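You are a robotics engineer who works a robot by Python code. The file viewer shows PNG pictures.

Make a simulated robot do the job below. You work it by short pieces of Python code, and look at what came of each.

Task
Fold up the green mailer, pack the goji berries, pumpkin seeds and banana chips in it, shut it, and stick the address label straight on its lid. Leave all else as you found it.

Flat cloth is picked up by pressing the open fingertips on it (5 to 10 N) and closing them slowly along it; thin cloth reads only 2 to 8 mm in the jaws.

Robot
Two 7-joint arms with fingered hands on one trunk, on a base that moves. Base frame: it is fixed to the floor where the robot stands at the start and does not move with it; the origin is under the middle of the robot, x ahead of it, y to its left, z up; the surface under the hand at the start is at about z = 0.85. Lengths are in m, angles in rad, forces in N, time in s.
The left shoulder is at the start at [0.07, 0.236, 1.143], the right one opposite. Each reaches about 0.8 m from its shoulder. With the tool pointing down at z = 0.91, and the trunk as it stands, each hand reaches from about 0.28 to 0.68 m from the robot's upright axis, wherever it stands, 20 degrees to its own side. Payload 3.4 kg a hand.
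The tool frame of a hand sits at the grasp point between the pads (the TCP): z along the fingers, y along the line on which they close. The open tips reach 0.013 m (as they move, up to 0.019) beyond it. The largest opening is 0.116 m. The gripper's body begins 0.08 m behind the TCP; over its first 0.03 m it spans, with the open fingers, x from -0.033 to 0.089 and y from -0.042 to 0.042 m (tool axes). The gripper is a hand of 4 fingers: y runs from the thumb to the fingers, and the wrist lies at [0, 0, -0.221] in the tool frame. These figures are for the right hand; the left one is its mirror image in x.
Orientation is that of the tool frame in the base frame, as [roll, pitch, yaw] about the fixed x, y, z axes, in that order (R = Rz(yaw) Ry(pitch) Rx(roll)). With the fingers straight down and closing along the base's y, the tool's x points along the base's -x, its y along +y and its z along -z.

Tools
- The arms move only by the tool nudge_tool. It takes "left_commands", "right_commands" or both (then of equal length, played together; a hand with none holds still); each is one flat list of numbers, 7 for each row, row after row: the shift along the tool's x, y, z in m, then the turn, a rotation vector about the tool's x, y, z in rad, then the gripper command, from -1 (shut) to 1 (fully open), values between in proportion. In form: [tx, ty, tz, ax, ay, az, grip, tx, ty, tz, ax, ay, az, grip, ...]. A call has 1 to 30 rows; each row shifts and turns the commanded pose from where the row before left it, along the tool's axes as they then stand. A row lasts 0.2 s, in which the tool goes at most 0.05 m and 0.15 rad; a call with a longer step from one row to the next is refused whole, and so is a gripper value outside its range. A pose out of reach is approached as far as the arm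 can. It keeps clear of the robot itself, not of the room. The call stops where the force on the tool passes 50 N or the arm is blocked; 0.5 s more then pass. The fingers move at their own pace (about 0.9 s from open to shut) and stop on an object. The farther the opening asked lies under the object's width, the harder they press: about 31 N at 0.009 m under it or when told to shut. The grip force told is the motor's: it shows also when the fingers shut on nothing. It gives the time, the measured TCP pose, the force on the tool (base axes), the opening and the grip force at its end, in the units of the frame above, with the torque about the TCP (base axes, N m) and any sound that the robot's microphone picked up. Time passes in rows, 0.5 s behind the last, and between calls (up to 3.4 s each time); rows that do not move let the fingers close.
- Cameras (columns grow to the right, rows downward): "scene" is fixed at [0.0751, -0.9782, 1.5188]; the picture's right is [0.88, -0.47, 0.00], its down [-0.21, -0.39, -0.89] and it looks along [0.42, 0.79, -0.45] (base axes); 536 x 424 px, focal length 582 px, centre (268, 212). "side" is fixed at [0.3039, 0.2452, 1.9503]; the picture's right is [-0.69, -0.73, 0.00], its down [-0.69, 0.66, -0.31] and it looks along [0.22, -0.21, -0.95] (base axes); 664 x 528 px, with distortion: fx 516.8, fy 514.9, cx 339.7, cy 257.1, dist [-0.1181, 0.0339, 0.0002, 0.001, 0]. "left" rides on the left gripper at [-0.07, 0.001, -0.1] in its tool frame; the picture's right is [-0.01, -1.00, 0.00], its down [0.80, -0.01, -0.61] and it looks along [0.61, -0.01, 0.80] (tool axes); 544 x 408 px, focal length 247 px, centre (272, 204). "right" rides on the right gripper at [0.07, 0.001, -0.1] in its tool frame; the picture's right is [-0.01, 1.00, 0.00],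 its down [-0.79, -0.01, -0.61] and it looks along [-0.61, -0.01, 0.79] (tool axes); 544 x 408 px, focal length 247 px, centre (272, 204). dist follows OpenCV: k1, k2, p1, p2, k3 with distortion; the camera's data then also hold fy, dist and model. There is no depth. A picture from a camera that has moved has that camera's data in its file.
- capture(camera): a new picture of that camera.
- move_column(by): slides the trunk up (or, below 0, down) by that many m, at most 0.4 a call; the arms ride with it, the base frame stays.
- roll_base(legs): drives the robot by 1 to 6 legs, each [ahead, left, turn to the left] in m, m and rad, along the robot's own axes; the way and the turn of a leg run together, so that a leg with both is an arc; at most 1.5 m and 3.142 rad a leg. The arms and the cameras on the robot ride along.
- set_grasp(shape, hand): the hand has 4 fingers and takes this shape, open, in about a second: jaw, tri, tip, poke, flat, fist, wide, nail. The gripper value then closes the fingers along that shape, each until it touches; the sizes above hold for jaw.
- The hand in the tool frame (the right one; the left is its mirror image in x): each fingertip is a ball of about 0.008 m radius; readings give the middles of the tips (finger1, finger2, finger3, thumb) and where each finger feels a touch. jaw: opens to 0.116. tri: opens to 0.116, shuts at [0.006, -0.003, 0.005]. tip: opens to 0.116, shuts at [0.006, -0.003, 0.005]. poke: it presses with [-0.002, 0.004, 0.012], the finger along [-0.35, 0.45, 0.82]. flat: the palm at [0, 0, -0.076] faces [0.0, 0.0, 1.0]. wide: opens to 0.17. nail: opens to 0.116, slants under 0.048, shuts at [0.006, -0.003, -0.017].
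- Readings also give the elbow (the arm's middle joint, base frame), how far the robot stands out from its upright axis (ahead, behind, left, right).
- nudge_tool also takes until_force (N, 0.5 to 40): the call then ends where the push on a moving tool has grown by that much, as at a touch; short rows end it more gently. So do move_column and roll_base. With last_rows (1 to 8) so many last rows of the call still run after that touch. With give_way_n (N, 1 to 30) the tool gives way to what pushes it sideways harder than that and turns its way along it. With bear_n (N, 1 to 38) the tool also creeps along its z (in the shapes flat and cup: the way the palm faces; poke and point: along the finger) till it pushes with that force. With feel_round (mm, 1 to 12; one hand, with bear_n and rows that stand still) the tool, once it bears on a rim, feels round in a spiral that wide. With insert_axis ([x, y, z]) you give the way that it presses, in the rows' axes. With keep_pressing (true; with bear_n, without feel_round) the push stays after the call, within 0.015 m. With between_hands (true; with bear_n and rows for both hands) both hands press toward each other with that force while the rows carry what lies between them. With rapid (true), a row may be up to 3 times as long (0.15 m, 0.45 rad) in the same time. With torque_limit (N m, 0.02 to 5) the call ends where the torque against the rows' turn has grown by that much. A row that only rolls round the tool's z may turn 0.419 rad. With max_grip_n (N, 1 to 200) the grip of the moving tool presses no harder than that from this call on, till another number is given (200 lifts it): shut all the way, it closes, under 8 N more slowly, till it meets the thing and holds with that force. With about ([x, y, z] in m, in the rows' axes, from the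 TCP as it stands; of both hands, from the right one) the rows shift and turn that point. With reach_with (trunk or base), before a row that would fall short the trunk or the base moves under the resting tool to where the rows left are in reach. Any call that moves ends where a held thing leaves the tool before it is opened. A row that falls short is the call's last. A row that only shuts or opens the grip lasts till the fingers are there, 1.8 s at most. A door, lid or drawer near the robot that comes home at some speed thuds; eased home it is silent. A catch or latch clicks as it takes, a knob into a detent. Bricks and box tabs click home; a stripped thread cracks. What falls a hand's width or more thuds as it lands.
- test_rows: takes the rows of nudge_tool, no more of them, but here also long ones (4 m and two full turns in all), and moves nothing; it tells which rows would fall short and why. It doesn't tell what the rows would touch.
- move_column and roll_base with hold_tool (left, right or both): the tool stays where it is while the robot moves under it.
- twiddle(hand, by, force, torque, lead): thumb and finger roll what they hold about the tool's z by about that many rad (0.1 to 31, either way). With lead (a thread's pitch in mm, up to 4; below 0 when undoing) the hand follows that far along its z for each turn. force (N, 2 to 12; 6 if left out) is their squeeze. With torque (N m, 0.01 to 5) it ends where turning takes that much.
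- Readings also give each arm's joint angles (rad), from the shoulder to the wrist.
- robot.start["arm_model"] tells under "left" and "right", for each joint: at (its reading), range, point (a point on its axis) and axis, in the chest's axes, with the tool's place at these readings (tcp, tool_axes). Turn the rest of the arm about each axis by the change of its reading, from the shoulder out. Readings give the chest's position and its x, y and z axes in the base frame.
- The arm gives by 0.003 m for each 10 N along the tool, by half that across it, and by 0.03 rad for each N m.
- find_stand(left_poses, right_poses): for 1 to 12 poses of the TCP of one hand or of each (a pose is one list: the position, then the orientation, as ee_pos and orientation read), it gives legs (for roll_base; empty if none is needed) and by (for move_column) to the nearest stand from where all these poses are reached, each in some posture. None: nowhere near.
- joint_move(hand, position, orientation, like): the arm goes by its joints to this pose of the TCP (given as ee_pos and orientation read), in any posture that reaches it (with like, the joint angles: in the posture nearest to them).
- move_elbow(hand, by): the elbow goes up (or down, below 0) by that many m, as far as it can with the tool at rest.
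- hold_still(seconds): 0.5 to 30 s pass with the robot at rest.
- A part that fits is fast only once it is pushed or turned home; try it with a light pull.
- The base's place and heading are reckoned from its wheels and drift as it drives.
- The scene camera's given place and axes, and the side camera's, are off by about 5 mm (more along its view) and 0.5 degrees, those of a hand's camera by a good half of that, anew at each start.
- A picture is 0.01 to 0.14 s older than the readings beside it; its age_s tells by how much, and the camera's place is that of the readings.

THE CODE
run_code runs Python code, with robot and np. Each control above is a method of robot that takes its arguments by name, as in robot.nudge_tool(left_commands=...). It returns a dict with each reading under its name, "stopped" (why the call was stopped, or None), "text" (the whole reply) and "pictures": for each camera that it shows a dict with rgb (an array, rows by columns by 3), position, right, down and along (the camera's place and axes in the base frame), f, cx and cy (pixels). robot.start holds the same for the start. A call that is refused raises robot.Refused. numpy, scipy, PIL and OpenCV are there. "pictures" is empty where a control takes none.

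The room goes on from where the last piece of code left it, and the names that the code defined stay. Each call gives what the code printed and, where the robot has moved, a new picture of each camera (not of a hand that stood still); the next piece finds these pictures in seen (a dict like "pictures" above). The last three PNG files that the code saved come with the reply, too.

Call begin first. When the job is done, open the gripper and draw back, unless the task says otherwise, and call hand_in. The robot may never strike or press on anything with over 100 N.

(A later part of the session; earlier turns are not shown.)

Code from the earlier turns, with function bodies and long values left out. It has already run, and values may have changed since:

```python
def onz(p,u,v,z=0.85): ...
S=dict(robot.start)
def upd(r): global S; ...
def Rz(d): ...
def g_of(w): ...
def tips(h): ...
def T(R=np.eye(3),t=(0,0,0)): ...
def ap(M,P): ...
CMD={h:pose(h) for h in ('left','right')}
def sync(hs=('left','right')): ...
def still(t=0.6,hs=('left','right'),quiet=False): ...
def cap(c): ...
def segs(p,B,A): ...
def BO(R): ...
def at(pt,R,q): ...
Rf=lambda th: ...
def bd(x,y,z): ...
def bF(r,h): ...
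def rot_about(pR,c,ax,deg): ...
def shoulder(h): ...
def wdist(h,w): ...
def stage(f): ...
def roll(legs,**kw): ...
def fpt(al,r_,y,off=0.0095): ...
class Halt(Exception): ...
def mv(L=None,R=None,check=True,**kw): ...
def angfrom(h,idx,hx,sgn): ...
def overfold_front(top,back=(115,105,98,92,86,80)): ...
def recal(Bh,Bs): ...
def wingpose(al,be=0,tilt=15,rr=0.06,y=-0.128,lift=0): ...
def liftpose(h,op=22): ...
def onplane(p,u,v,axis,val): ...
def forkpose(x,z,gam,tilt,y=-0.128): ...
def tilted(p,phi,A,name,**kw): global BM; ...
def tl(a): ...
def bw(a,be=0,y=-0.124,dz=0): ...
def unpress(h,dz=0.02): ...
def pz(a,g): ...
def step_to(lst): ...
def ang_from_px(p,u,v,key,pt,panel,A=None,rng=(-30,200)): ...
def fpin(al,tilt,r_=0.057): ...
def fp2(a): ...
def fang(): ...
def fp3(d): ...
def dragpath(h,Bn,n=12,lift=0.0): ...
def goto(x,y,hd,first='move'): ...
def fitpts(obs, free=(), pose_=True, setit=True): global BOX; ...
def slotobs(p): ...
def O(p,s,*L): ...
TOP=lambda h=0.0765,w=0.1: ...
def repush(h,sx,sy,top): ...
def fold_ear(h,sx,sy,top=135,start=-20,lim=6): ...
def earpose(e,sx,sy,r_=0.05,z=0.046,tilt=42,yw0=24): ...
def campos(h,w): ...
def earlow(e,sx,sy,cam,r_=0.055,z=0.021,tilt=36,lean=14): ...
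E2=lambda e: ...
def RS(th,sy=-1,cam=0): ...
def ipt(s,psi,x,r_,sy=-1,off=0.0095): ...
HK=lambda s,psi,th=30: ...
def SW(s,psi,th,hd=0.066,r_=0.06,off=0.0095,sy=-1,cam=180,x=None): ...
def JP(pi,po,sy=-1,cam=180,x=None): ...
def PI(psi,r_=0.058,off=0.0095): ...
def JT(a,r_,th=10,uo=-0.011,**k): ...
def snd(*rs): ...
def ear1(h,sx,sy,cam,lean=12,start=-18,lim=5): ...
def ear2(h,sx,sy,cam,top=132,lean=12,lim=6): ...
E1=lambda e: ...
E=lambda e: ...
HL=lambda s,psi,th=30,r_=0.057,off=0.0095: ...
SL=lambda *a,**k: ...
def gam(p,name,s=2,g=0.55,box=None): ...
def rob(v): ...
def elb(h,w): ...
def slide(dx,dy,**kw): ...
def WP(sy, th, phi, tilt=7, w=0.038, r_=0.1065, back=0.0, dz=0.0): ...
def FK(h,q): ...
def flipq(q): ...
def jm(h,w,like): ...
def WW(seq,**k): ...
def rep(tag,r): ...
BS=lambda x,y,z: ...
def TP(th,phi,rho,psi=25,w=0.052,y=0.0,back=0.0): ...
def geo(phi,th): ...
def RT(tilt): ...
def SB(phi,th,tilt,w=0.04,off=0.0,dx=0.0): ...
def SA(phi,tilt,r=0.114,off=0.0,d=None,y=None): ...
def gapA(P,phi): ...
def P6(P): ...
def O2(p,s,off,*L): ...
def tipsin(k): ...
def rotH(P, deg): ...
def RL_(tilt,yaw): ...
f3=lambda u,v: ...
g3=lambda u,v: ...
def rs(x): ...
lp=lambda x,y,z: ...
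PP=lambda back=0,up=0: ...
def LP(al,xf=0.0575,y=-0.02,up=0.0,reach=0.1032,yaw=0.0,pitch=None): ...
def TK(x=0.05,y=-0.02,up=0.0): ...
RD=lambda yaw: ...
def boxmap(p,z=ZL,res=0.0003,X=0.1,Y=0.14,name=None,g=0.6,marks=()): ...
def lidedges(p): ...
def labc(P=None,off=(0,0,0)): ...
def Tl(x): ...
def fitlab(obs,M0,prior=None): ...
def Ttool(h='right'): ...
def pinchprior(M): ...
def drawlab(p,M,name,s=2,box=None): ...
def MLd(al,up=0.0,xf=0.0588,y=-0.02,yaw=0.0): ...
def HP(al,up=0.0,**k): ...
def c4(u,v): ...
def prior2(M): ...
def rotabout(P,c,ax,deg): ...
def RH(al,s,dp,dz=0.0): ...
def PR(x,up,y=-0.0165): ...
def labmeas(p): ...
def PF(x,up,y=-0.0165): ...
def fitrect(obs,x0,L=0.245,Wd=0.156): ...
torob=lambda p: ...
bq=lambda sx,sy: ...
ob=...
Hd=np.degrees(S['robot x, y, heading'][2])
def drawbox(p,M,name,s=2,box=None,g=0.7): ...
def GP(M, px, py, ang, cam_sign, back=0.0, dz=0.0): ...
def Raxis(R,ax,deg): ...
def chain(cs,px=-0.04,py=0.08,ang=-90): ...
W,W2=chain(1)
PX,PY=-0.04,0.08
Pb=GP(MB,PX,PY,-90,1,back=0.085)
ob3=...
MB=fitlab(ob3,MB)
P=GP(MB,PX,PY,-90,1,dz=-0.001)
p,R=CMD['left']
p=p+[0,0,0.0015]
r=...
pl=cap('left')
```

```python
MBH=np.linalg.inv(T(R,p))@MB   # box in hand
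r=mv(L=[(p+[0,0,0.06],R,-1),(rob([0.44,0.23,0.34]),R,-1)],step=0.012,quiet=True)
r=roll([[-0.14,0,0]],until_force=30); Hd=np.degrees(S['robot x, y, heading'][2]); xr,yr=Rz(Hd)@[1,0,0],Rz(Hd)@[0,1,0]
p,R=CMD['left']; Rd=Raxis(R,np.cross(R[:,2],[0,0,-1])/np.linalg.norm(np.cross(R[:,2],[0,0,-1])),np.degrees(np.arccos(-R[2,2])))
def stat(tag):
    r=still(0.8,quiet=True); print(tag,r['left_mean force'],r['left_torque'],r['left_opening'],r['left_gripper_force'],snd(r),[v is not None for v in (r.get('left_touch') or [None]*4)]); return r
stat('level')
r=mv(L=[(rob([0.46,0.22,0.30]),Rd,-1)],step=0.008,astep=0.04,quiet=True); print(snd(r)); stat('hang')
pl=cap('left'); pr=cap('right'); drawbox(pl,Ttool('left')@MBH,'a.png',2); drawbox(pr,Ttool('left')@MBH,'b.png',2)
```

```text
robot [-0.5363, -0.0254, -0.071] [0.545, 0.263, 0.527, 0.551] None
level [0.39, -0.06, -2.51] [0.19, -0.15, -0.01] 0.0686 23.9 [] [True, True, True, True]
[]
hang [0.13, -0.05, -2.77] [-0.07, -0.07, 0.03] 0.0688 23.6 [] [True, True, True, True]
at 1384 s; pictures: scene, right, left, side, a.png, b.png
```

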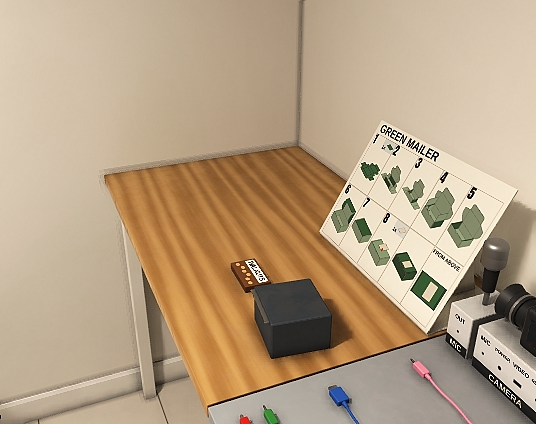

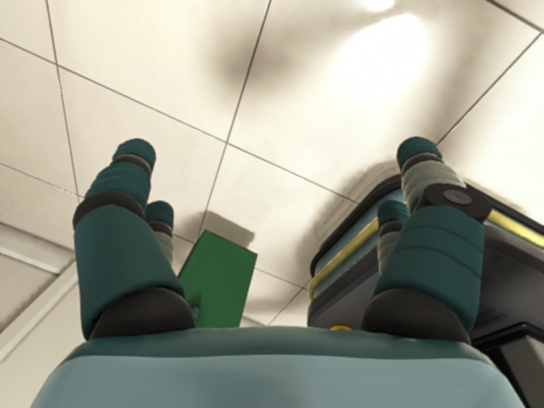

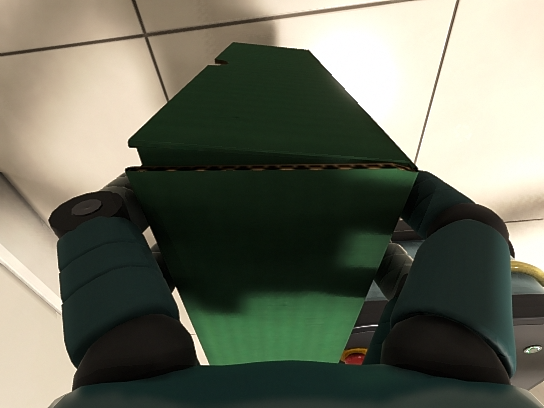

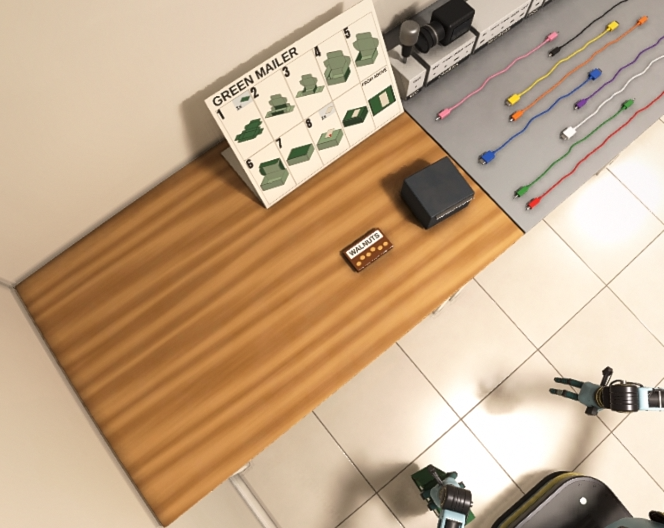

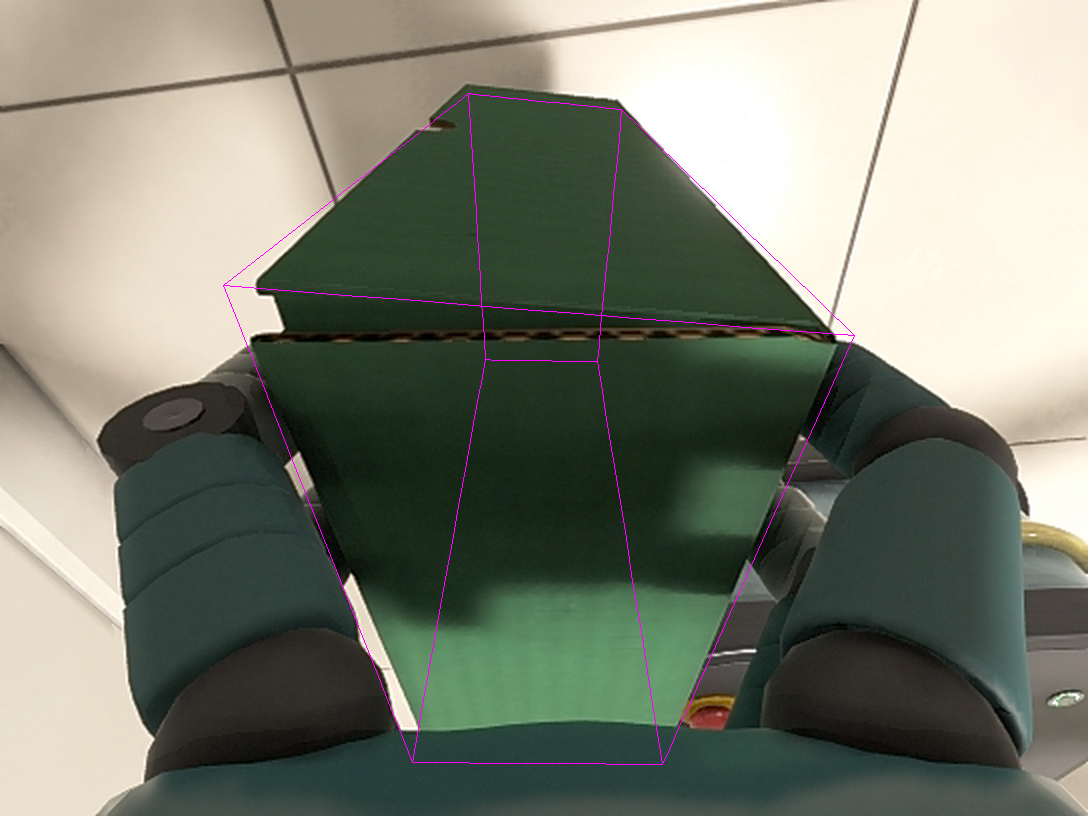

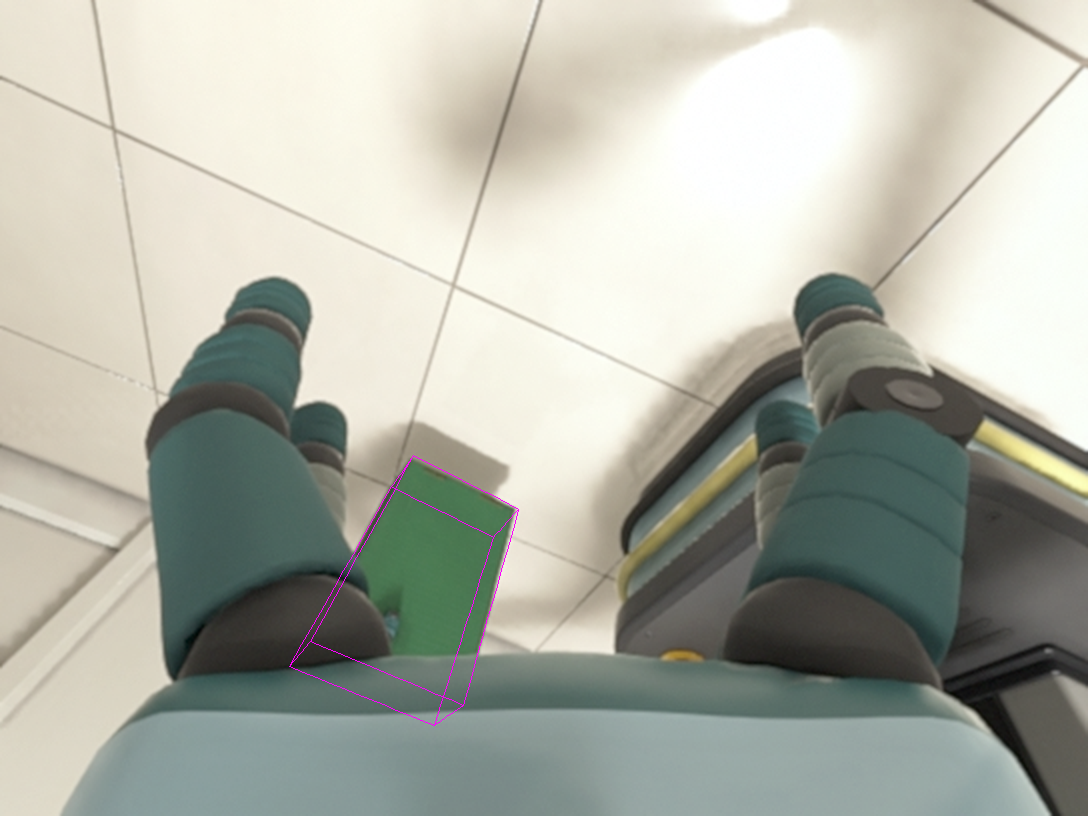

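```python
hd=-23
Rd2=Rz(-85+hd)@Rd; Ru=Raxis(Rd2,Rz(hd)@yr,-90); print((Rz(-Hd)@Ru).round(2))
r=mv(L=[(rob([0.47,0.21,0.31]),Rd2,-1),(rob([0.60,0.15,0.37]),Ru,-1)],step=0.015,astep=0.08,quiet=True,max_grip_n=28); print(snd(r)); stat('up')
pl=cap('left'); pr=cap('right'); drawbox(pl,Ttool('left')@MBH,'a.png',2); print(S['left_joint angles'])
```

```text
[[ 0.39  0.    0.92]
 [ 0.92  0.01 -0.39]
 [-0.01  1.    0.  ]]
[]
up [-0.08, 0.2, -2.41] [0.09, 0.34, -0.01] 0.0679 28.4 [] [True, True, True, True]
[0.077, 0.459, -0.34, 1.869, -2.875, 0.192, -2.934]
at 1396 s; pictures: scene, left, side, a.png
```

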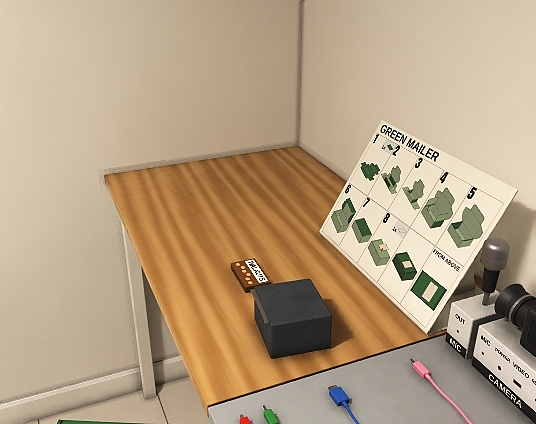

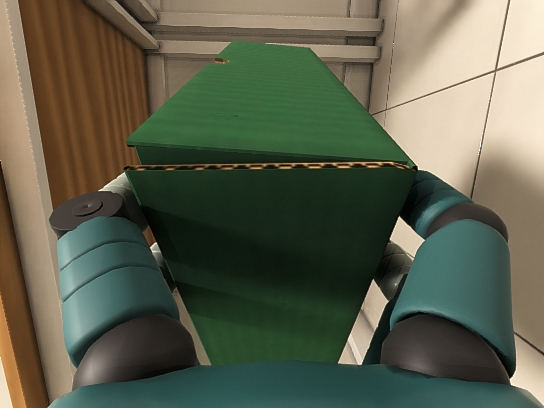

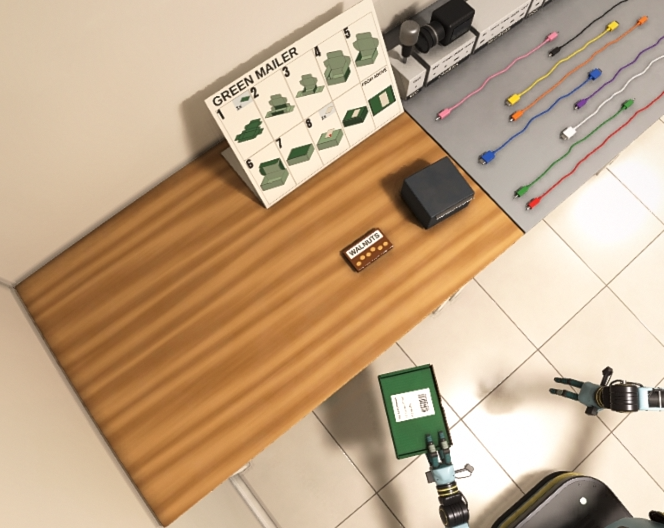

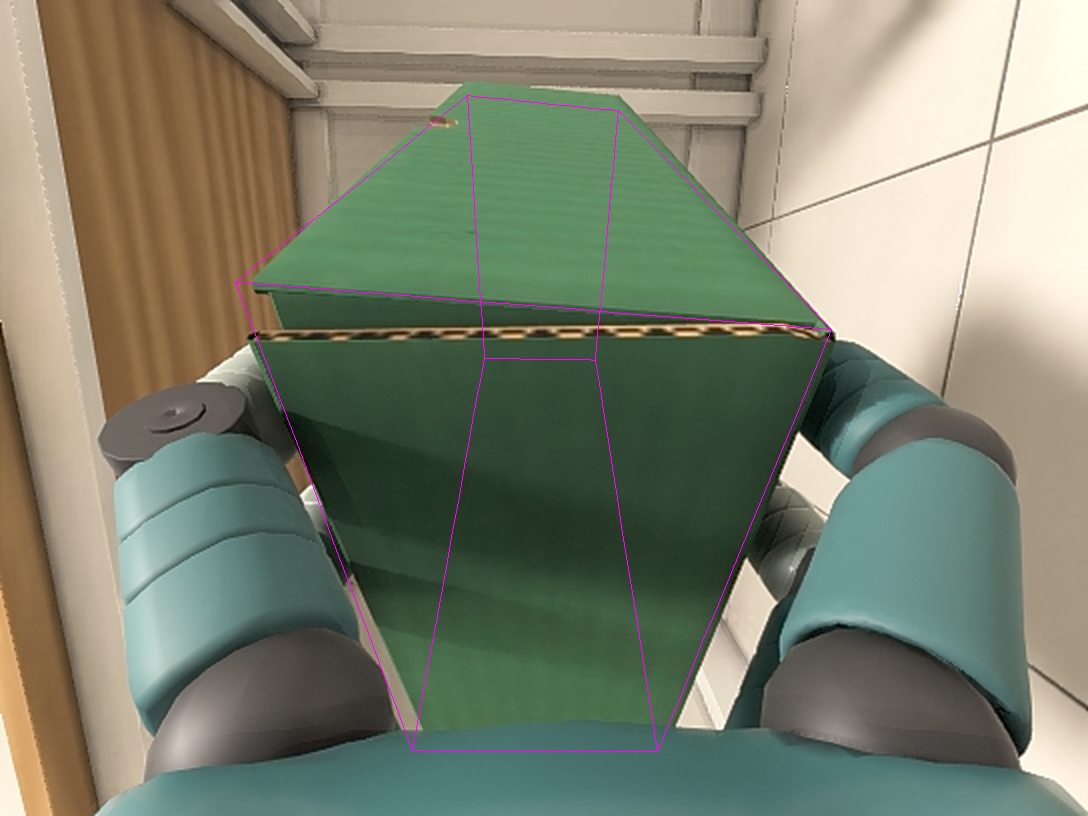

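```python
pR,RR=CMD['right']; r=mv(R=[(rob([0.42,-0.25,0.56]),RR,1)],step=0.03,quiet=True)
r=roll([[0,0,float(np.radians(22))]],until_force=30); stat('turned')
Mw=Ttool('left')@MBH; print(ap(Mw,np.array([bq(a,b) for a in (1,-1) for b in (1,-1)])).round(3))
for by in (0.3,0.27):
    r=upd(robot.move_column(by=by)); print(r['stopped'],snd(r)); stat('raised')
sync(); Mw=Ttool('left')@MBH; print(ap(Mw,np.array([bq(a,b) for a in (1,-1) for b in (1,-1)])).round(3))
pd=cap('side'); ps=cap('scene'); drawbox(pd,Mw,'a.png',4,box=(230,330,480,528)); drawbox(ps,Mw,'b.png',4,box=(0,130,250,330))
```

```text
robot [-0.5367, -0.025, 0.329] [0.624, 0.263, 0.419, 0.541] None
turned [-0.04, 0.02, -2.3] [-0.08, 0.28, 0.0] 0.0678 28.1 [] [True, True, True, True]
[[-0.045  0.43   0.333]
 [ 0.199  0.413  0.334]
 [-0.055  0.275  0.335]
 [ 0.188  0.258  0.336]]
None []
raised [0.02, -0.01, -2.19] [-0.11, 0.27, -0.05] 0.0678 28.1 [] [True, True, True, True]
None []
raised [-0.09, 0.53, -2.47] [-0.07, 0.35, -0.01] 0.0678 28.6 [] [True, True, True, True]
[[-0.042  0.429  0.903]
 [ 0.201  0.412  0.904]
 [-0.053  0.274  0.904]
 [ 0.191  0.258  0.905]]
at 1414 s; pictures: scene, right, left, side, a.png, b.png
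```

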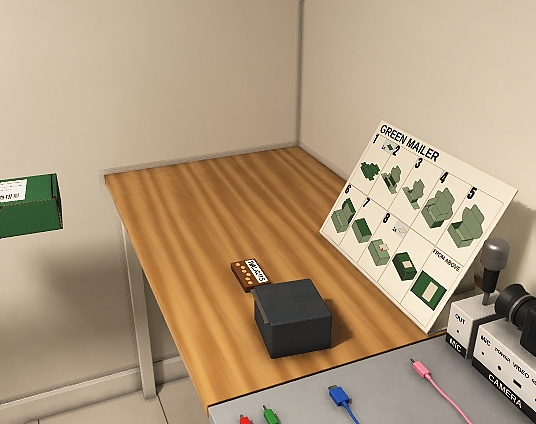

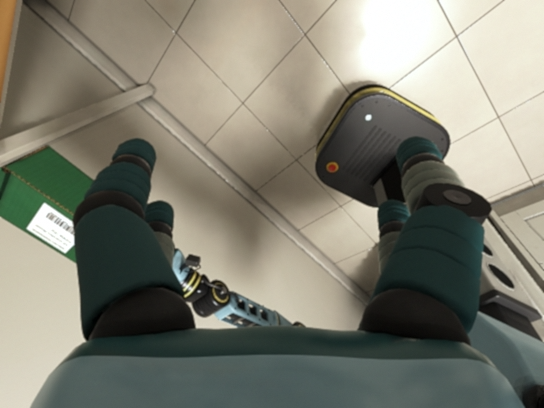

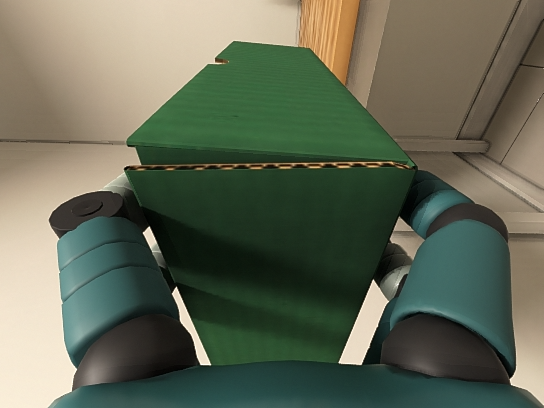

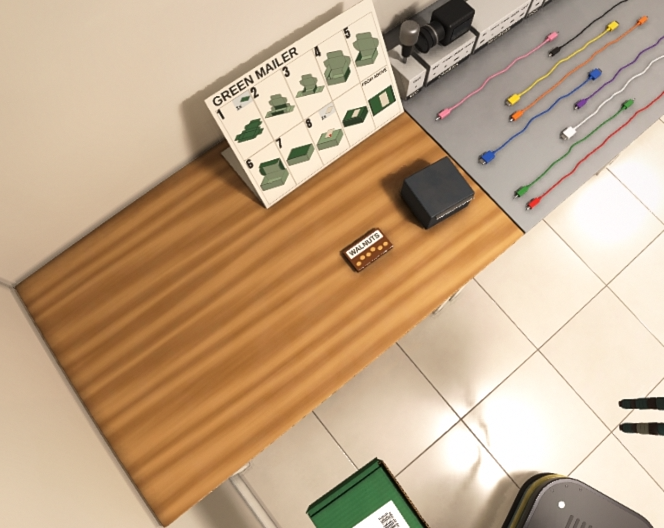

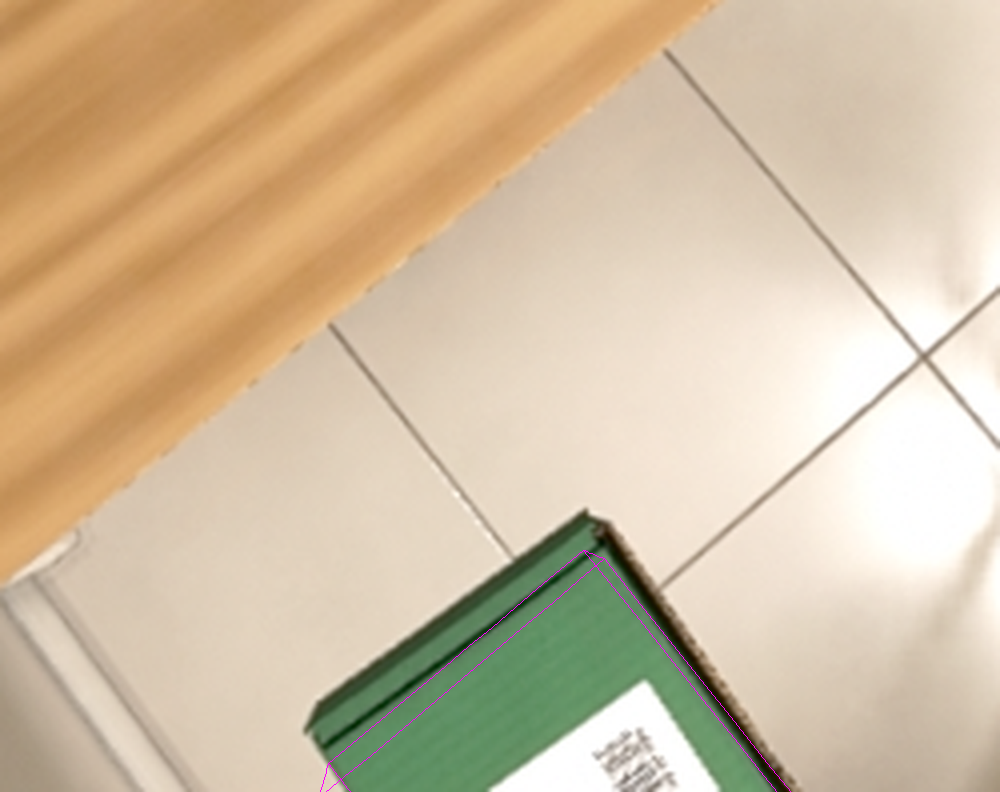

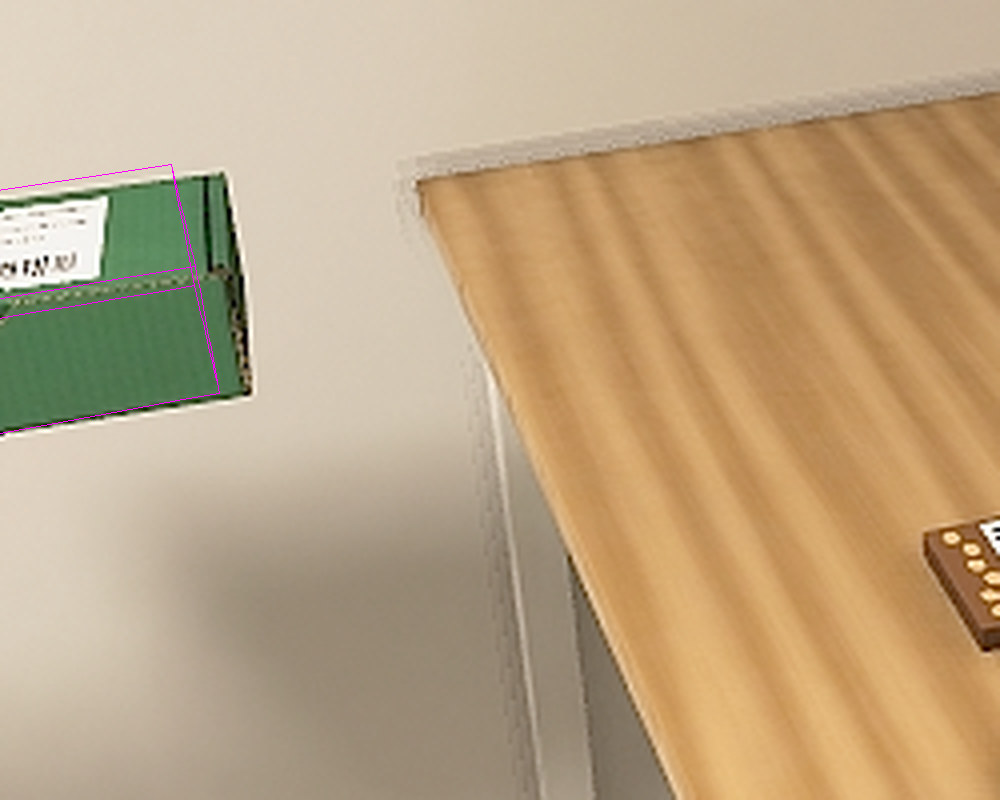

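```python
r=slide(0.27,-0.12,until_force=15); stat('fwd')
Mw=Ttool('left')@MBH; pd=cap('side'); ps=cap('scene'); drawbox(pd,Mw,'a.png',5,box=(230,280,420,470)); drawbox(ps,Mw,'b.png',4,box=(20,130,270,330))
```

```text
robot [-0.2622, -0.1463, 0.322] [0.625, 0.263, 0.419, 0.542] None
fwd [0.16, 0.21, -2.22] [-0.08, 0.35, 0.0] 0.0678 28.3 [] [True, True, True, True]
at 1422 s; pictures: scene, right, left, side, a.png, b.png
```

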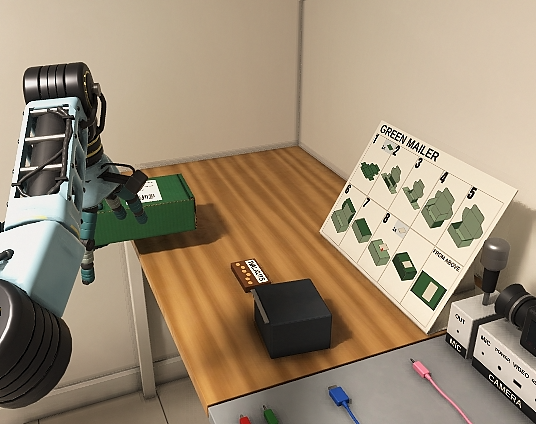

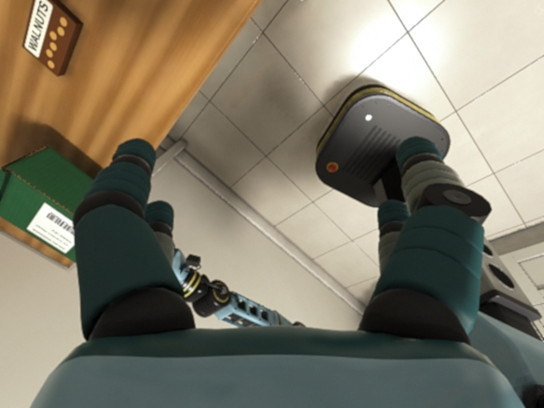

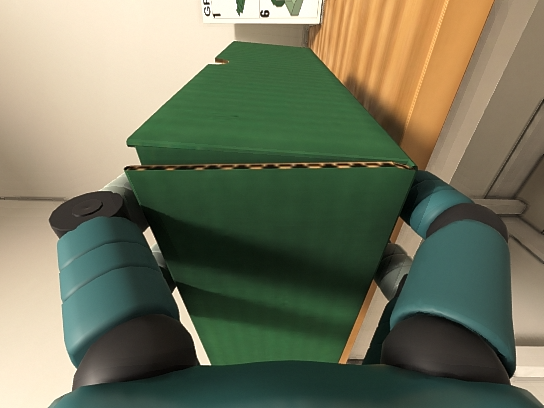

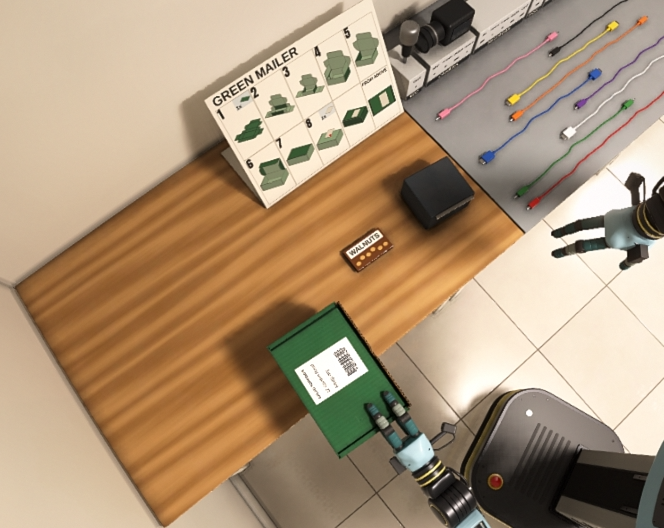

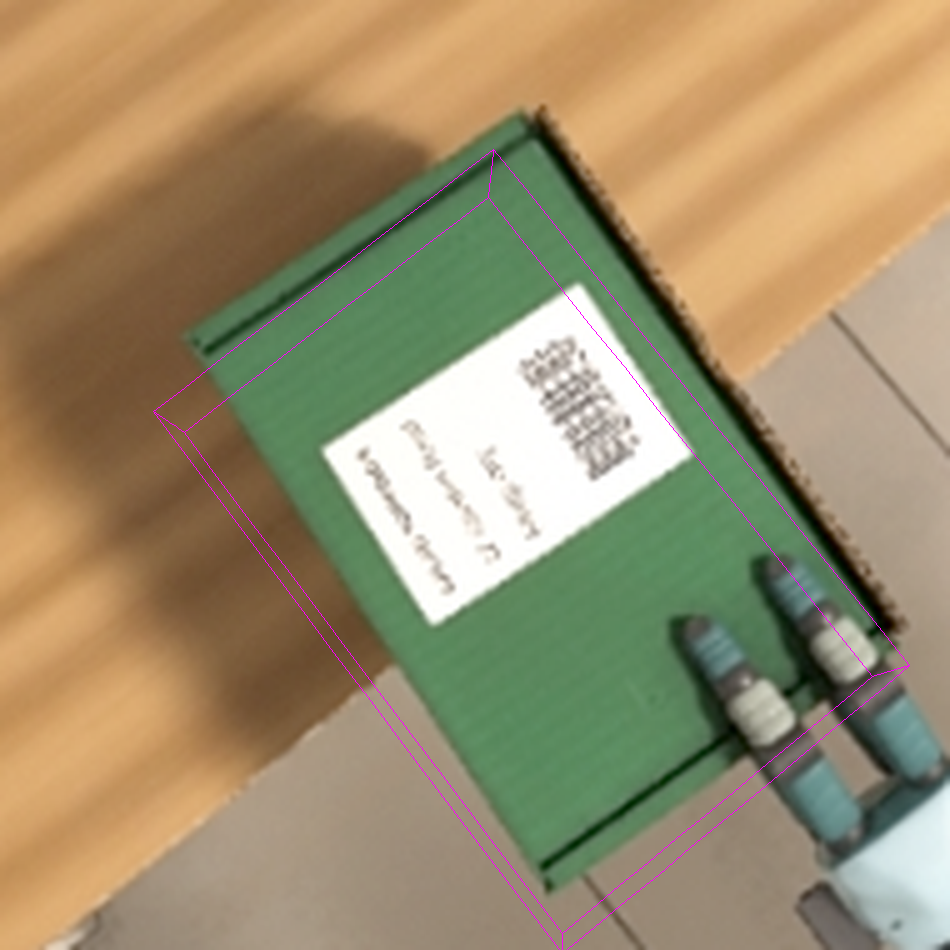

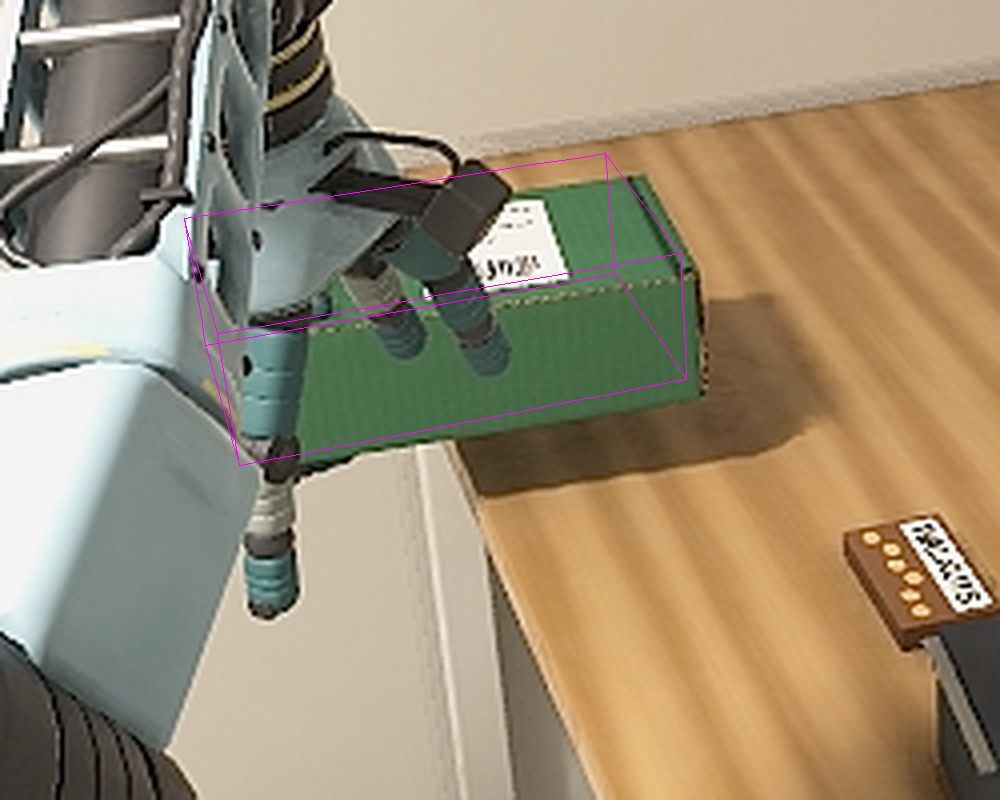

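```python
s5=lambda u,v:(u/5+230,v/5+280); s4=lambda u,v:(u/4+20,v/4+130)
ob=[(pd,*s5(185,337),(0.0775,-0.122,0.0785)),(pd,*s5(550,893),(0.0775,0.122,0.0785)),(pd,*s5(522,110),(-0.0775,-0.122,0.0785)),(pd,*s5(900,628),(-0.083,0.1185,0.077)),(ps,*s4(700,397),(-0.0775,-0.122,-0.0015)),(ps,*s4(643,175),(0.0775,-0.122,0.0785))]
Mt=fitlab(ob,Mw,lambda M:[(M[2,3]-Mw[2,3])*300,M[2,0]*60,M[2,1]*60]); print(Mt.round(3),Mw[:3,3].round(3))
E=np.array([onz(pd,*s5(*c),0.85) for c in ((949,210),(735,385),(395,665),(60,925))]); ce=np.polyfit(E[:,1],E[:,0],1); print(E.round(3),ce)
gap=lambda X:X[0]-np.polyval(ce,X[1])
print('corners past edge',[round(gap(ap(Mt,np.array(bq(a,b)))),3) for a in (1,-1) for b in (1,-1)])
TT=[onz(pd,*s5(*c),0.987) for c in ((778,572),(695,635))]; print(np.round(TT,3),[round(gap(t),3) for t in TT],tips('left').round(3))
```

```text
res [-0.7 -0.1 -0.3  1.3  0.1 -0.1  1.5  0.5  2.   1.3  0.2 -1.3 -0.5 -0.8  0.8]
[[ 0.144 -0.989  0.016  0.36 ]
 [ 0.989  0.145  0.01   0.2  ]
 [-0.013  0.014  1.     0.905]
 [ 0.     0.     0.     1.   ]] [0.351 0.217 0.906]
[[ 0.337 -0.018  0.85 ]
 [ 0.345  0.102  0.85 ]
 [ 0.356  0.285  0.85 ]
 [ 0.371  0.455  0.85 ]] [0.071  0.3375]
corners past edge [np.float64(-0.108), np.float64(0.136), np.float64(-0.119), np.float64(0.125)]
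[[0.28  0.156 0.987]
 [0.284 0.194 0.987]] [np.float64(-0.069), np.float64(-0.067)] [[0.266 0.165 0.985]
 [0.27  0.203 0.986]
 [0.27  0.202 0.9  ]
 [0.266 0.164 0.901]]
at 1422 s; pictures: none, as the robot has not moved
```

```python
X0=np.array(S['robot x, y, heading']); T0=tips('left').mean(0)
r=slide(0.046,-0.003,until_force=15); stat('fwd'); d=tips('left').mean(0)-T0; print('moved',d.round(4))
pd=cap('side'); Mt2=T(np.eye(3),d)@Mt; drawbox(pd,Mt2,'a.png',5,box=(210,265,400,455))
pl=cap('left'); gam(pl,'b.png',2,0.8)
```

```text
robot [-0.2175, -0.1499, 0.322] [0.625, 0.263, 0.419, 0.542] None
fwd [-0.01, 0.05, -2.71] [-0.06, 0.3, 0.02] 0.0678 27.5 [] [True, True, True, True]
moved [ 0.0473 -0.0034 -0.0013]
at 1426 s; pictures: scene, right, left, side, a.png, b.png
```

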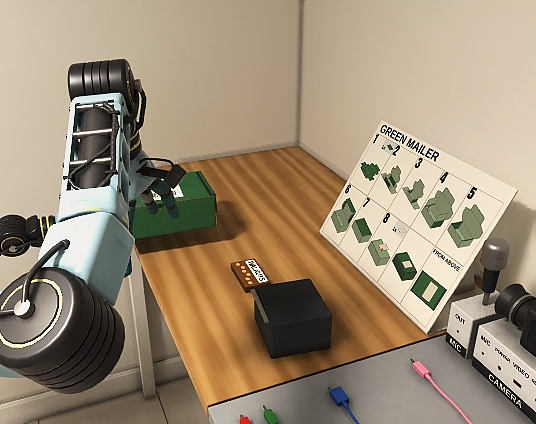

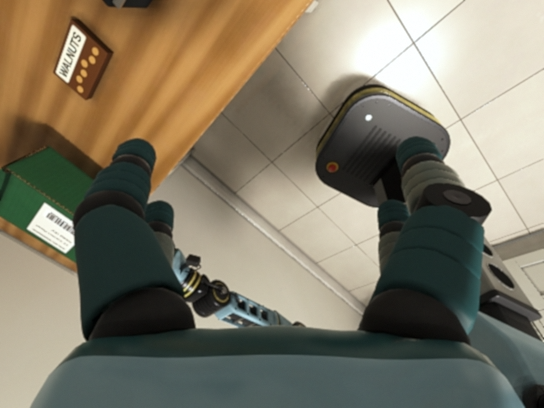

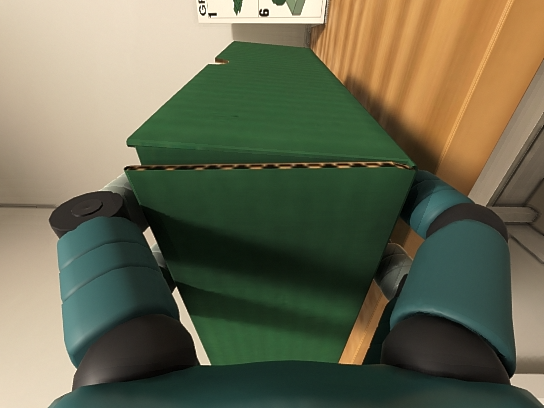

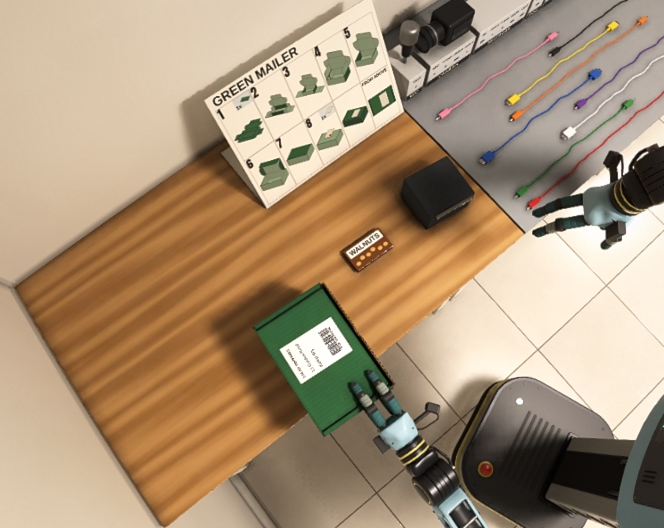

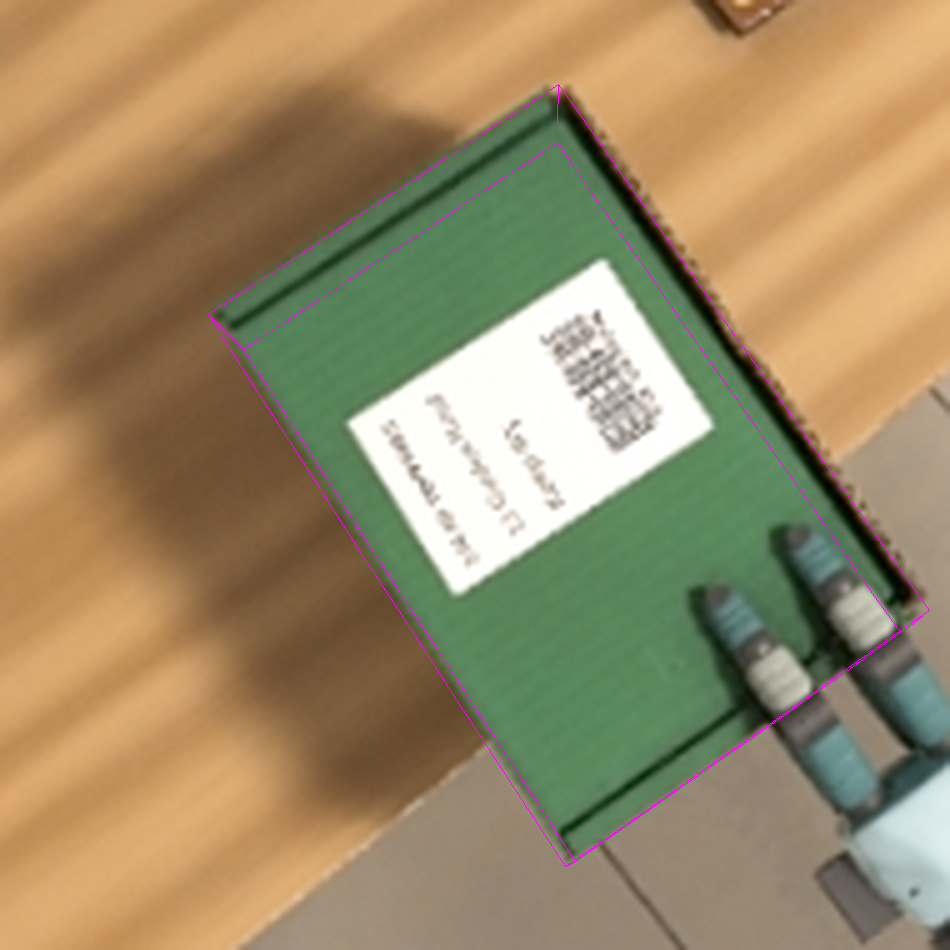

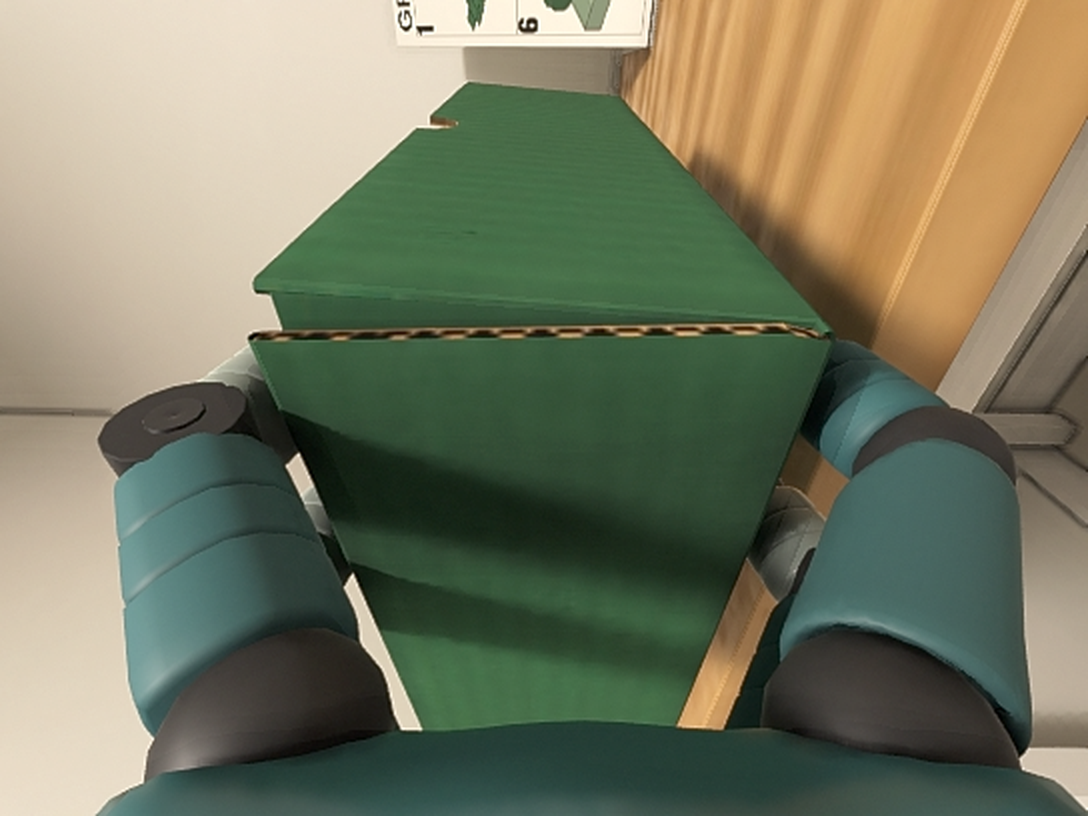

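```python
E2=np.array([onz(pl,u/2,v/2,0.85) for u,v in ((1020,0),(950,180),(880,335))]); c2=np.polyfit(E2[:,1],E2[:,0],1); print(E2.round(3),c2)
g=[t[0]-np.polyval(c2,t[1]) for t in tips('left')]; print(np.round(g,4))
if max(g)<-0.012:
    r=upd(robot.move_column(by=-0.04,until_force=5)); print(r['stopped']); stat('low'); print(tips('left').round(4))
    for i in range(8):
        r=upd(robot.move_column(by=-0.003,until_force=5)); r=stat(str(i)); print('   ',tips('left')[2].round(4))
        if r['left_mean force'][2]>-0.6: break
    sync()
pl=cap('left'); gam(pl,'b.png',2,0.8)
```

```text
[[0.336 0.101 0.85 ]
 [0.334 0.133 0.85 ]
 [0.335 0.173 0.85 ]] [-0.0127  0.3364]
[-0.0209 -0.0169 -0.0167 -0.0216]
None
low [-0.18, 0.35, -2.4] [-0.09, 0.31, 0.0] 0.0678 27.9 [] [True, True, True, True]
[[0.3136 0.1611 0.945 ]
 [0.317  0.1995 0.9457]
 [0.3173 0.1985 0.8602]
 [0.3128 0.1605 0.8608]]
0 [0.29, 0.19, -2.31] [-0.08, 0.29, 0.0] 0.0678 28.0 [] [True, True, True, True]
    [0.3172 0.1985 0.8551]
1 [-0.04, 0.13, -2.72] [-0.12, 0.32, 0.02] 0.0678 27.8 [] [True, True, True, True]
    [0.3173 0.198  0.8536]
2 [0.05, 0.03, -2.22] [-0.08, 0.3, 0.05] 0.0678 27.8 [] [True, True, True, True]
    [0.3167 0.1991 0.8506]
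3 [0.14, 0.59, -0.05] [0.2, 0.22, 0.02] 0.0678 27.8 [] [True, True, True, True]
    [0.3154 0.1982 0.849 ]
at 1436 s; pictures: scene, right, left, side, b.png
```

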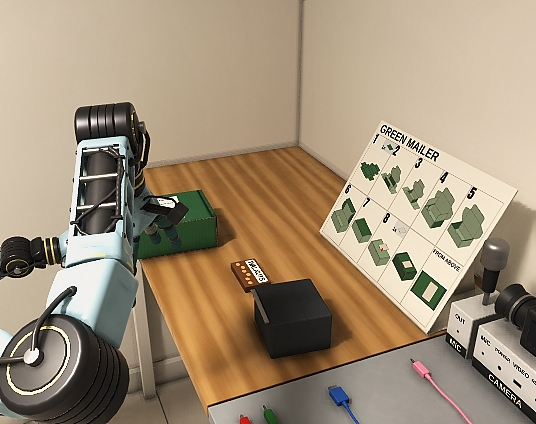

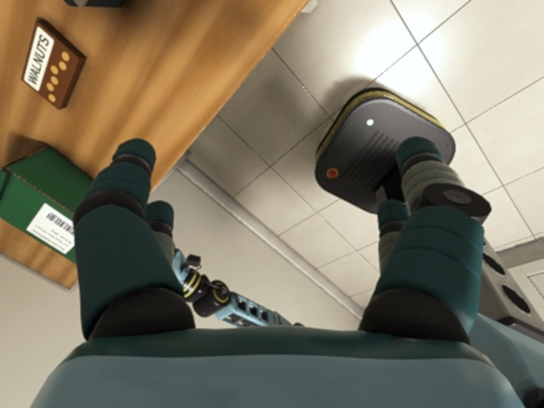

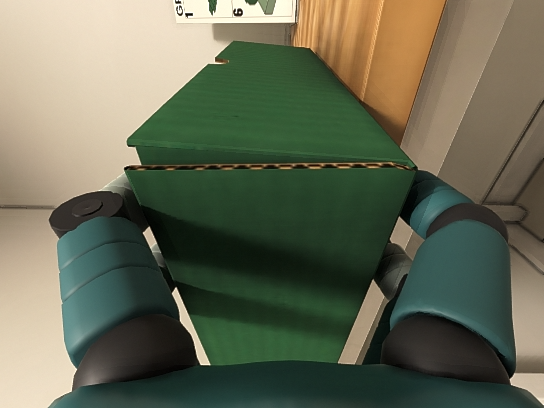

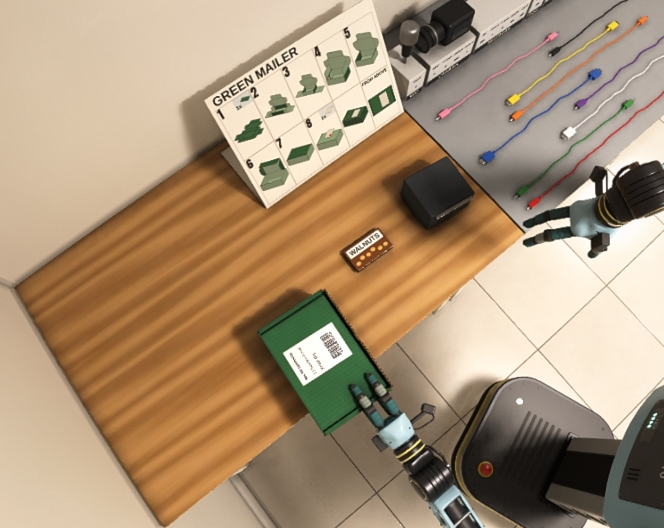

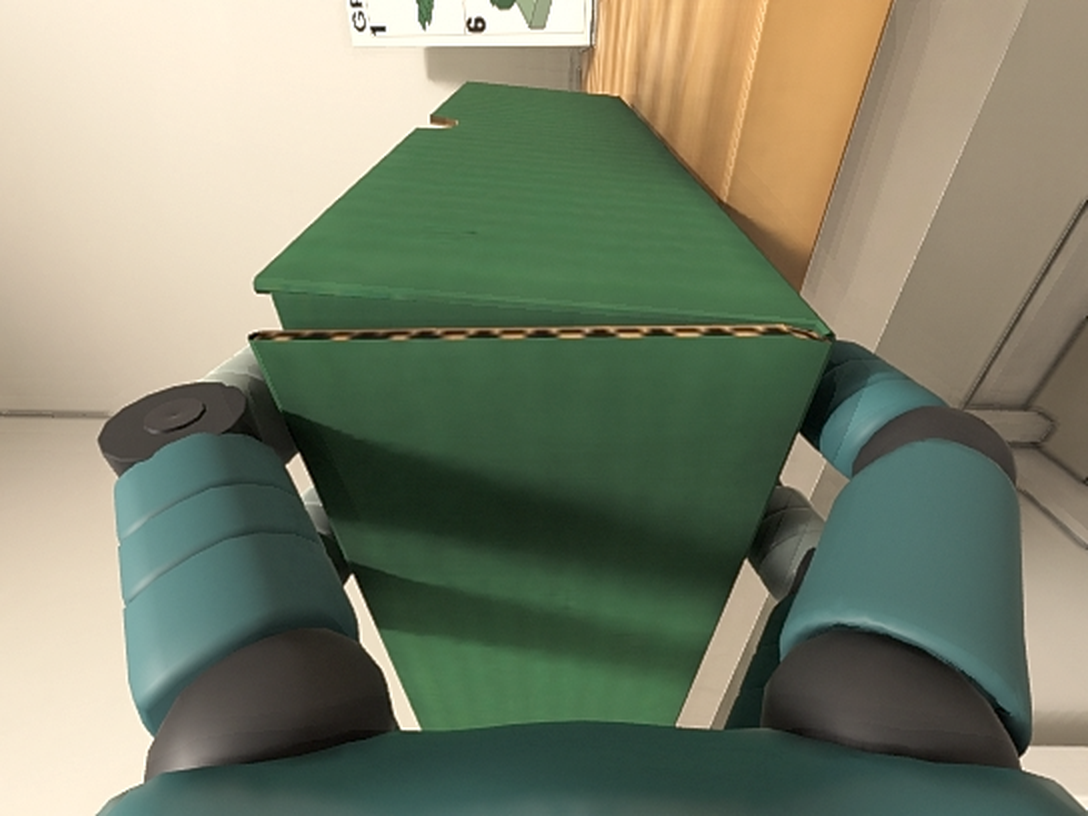

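```python
sync(); p,R=CMD['left']
r=mv(L=[(p,R,g_of(0.074))],quiet=True,check=False); stat('o1')
r=mv(L=[(p,R,g_of(0.086))],quiet=True,check=False); stat('o2')
r=mv(L=[(p,R,1)],quiet=True,check=False,max_grip_n=200); r=stat('o3')
pl=cap('left'); gam(pl,'b.png',2,0.8)
```

```text
o1 [-0.12, -0.1, -0.96] [0.03, 0.03, 0.03] 0.0733 0.0 [] [False, True, True, True]
o2 [0.02, 0.04, 0.19] [-0.02, -0.02, 0.02] 0.0857 0.0 [] [False, False, False, False]
o3 [0.12, 0.15, 0.2] [0.0, -0.02, 0.02] 0.1158 0.2 [] [False, False, False, False]
at 1442 s; pictures: scene, left, side, b.png
```

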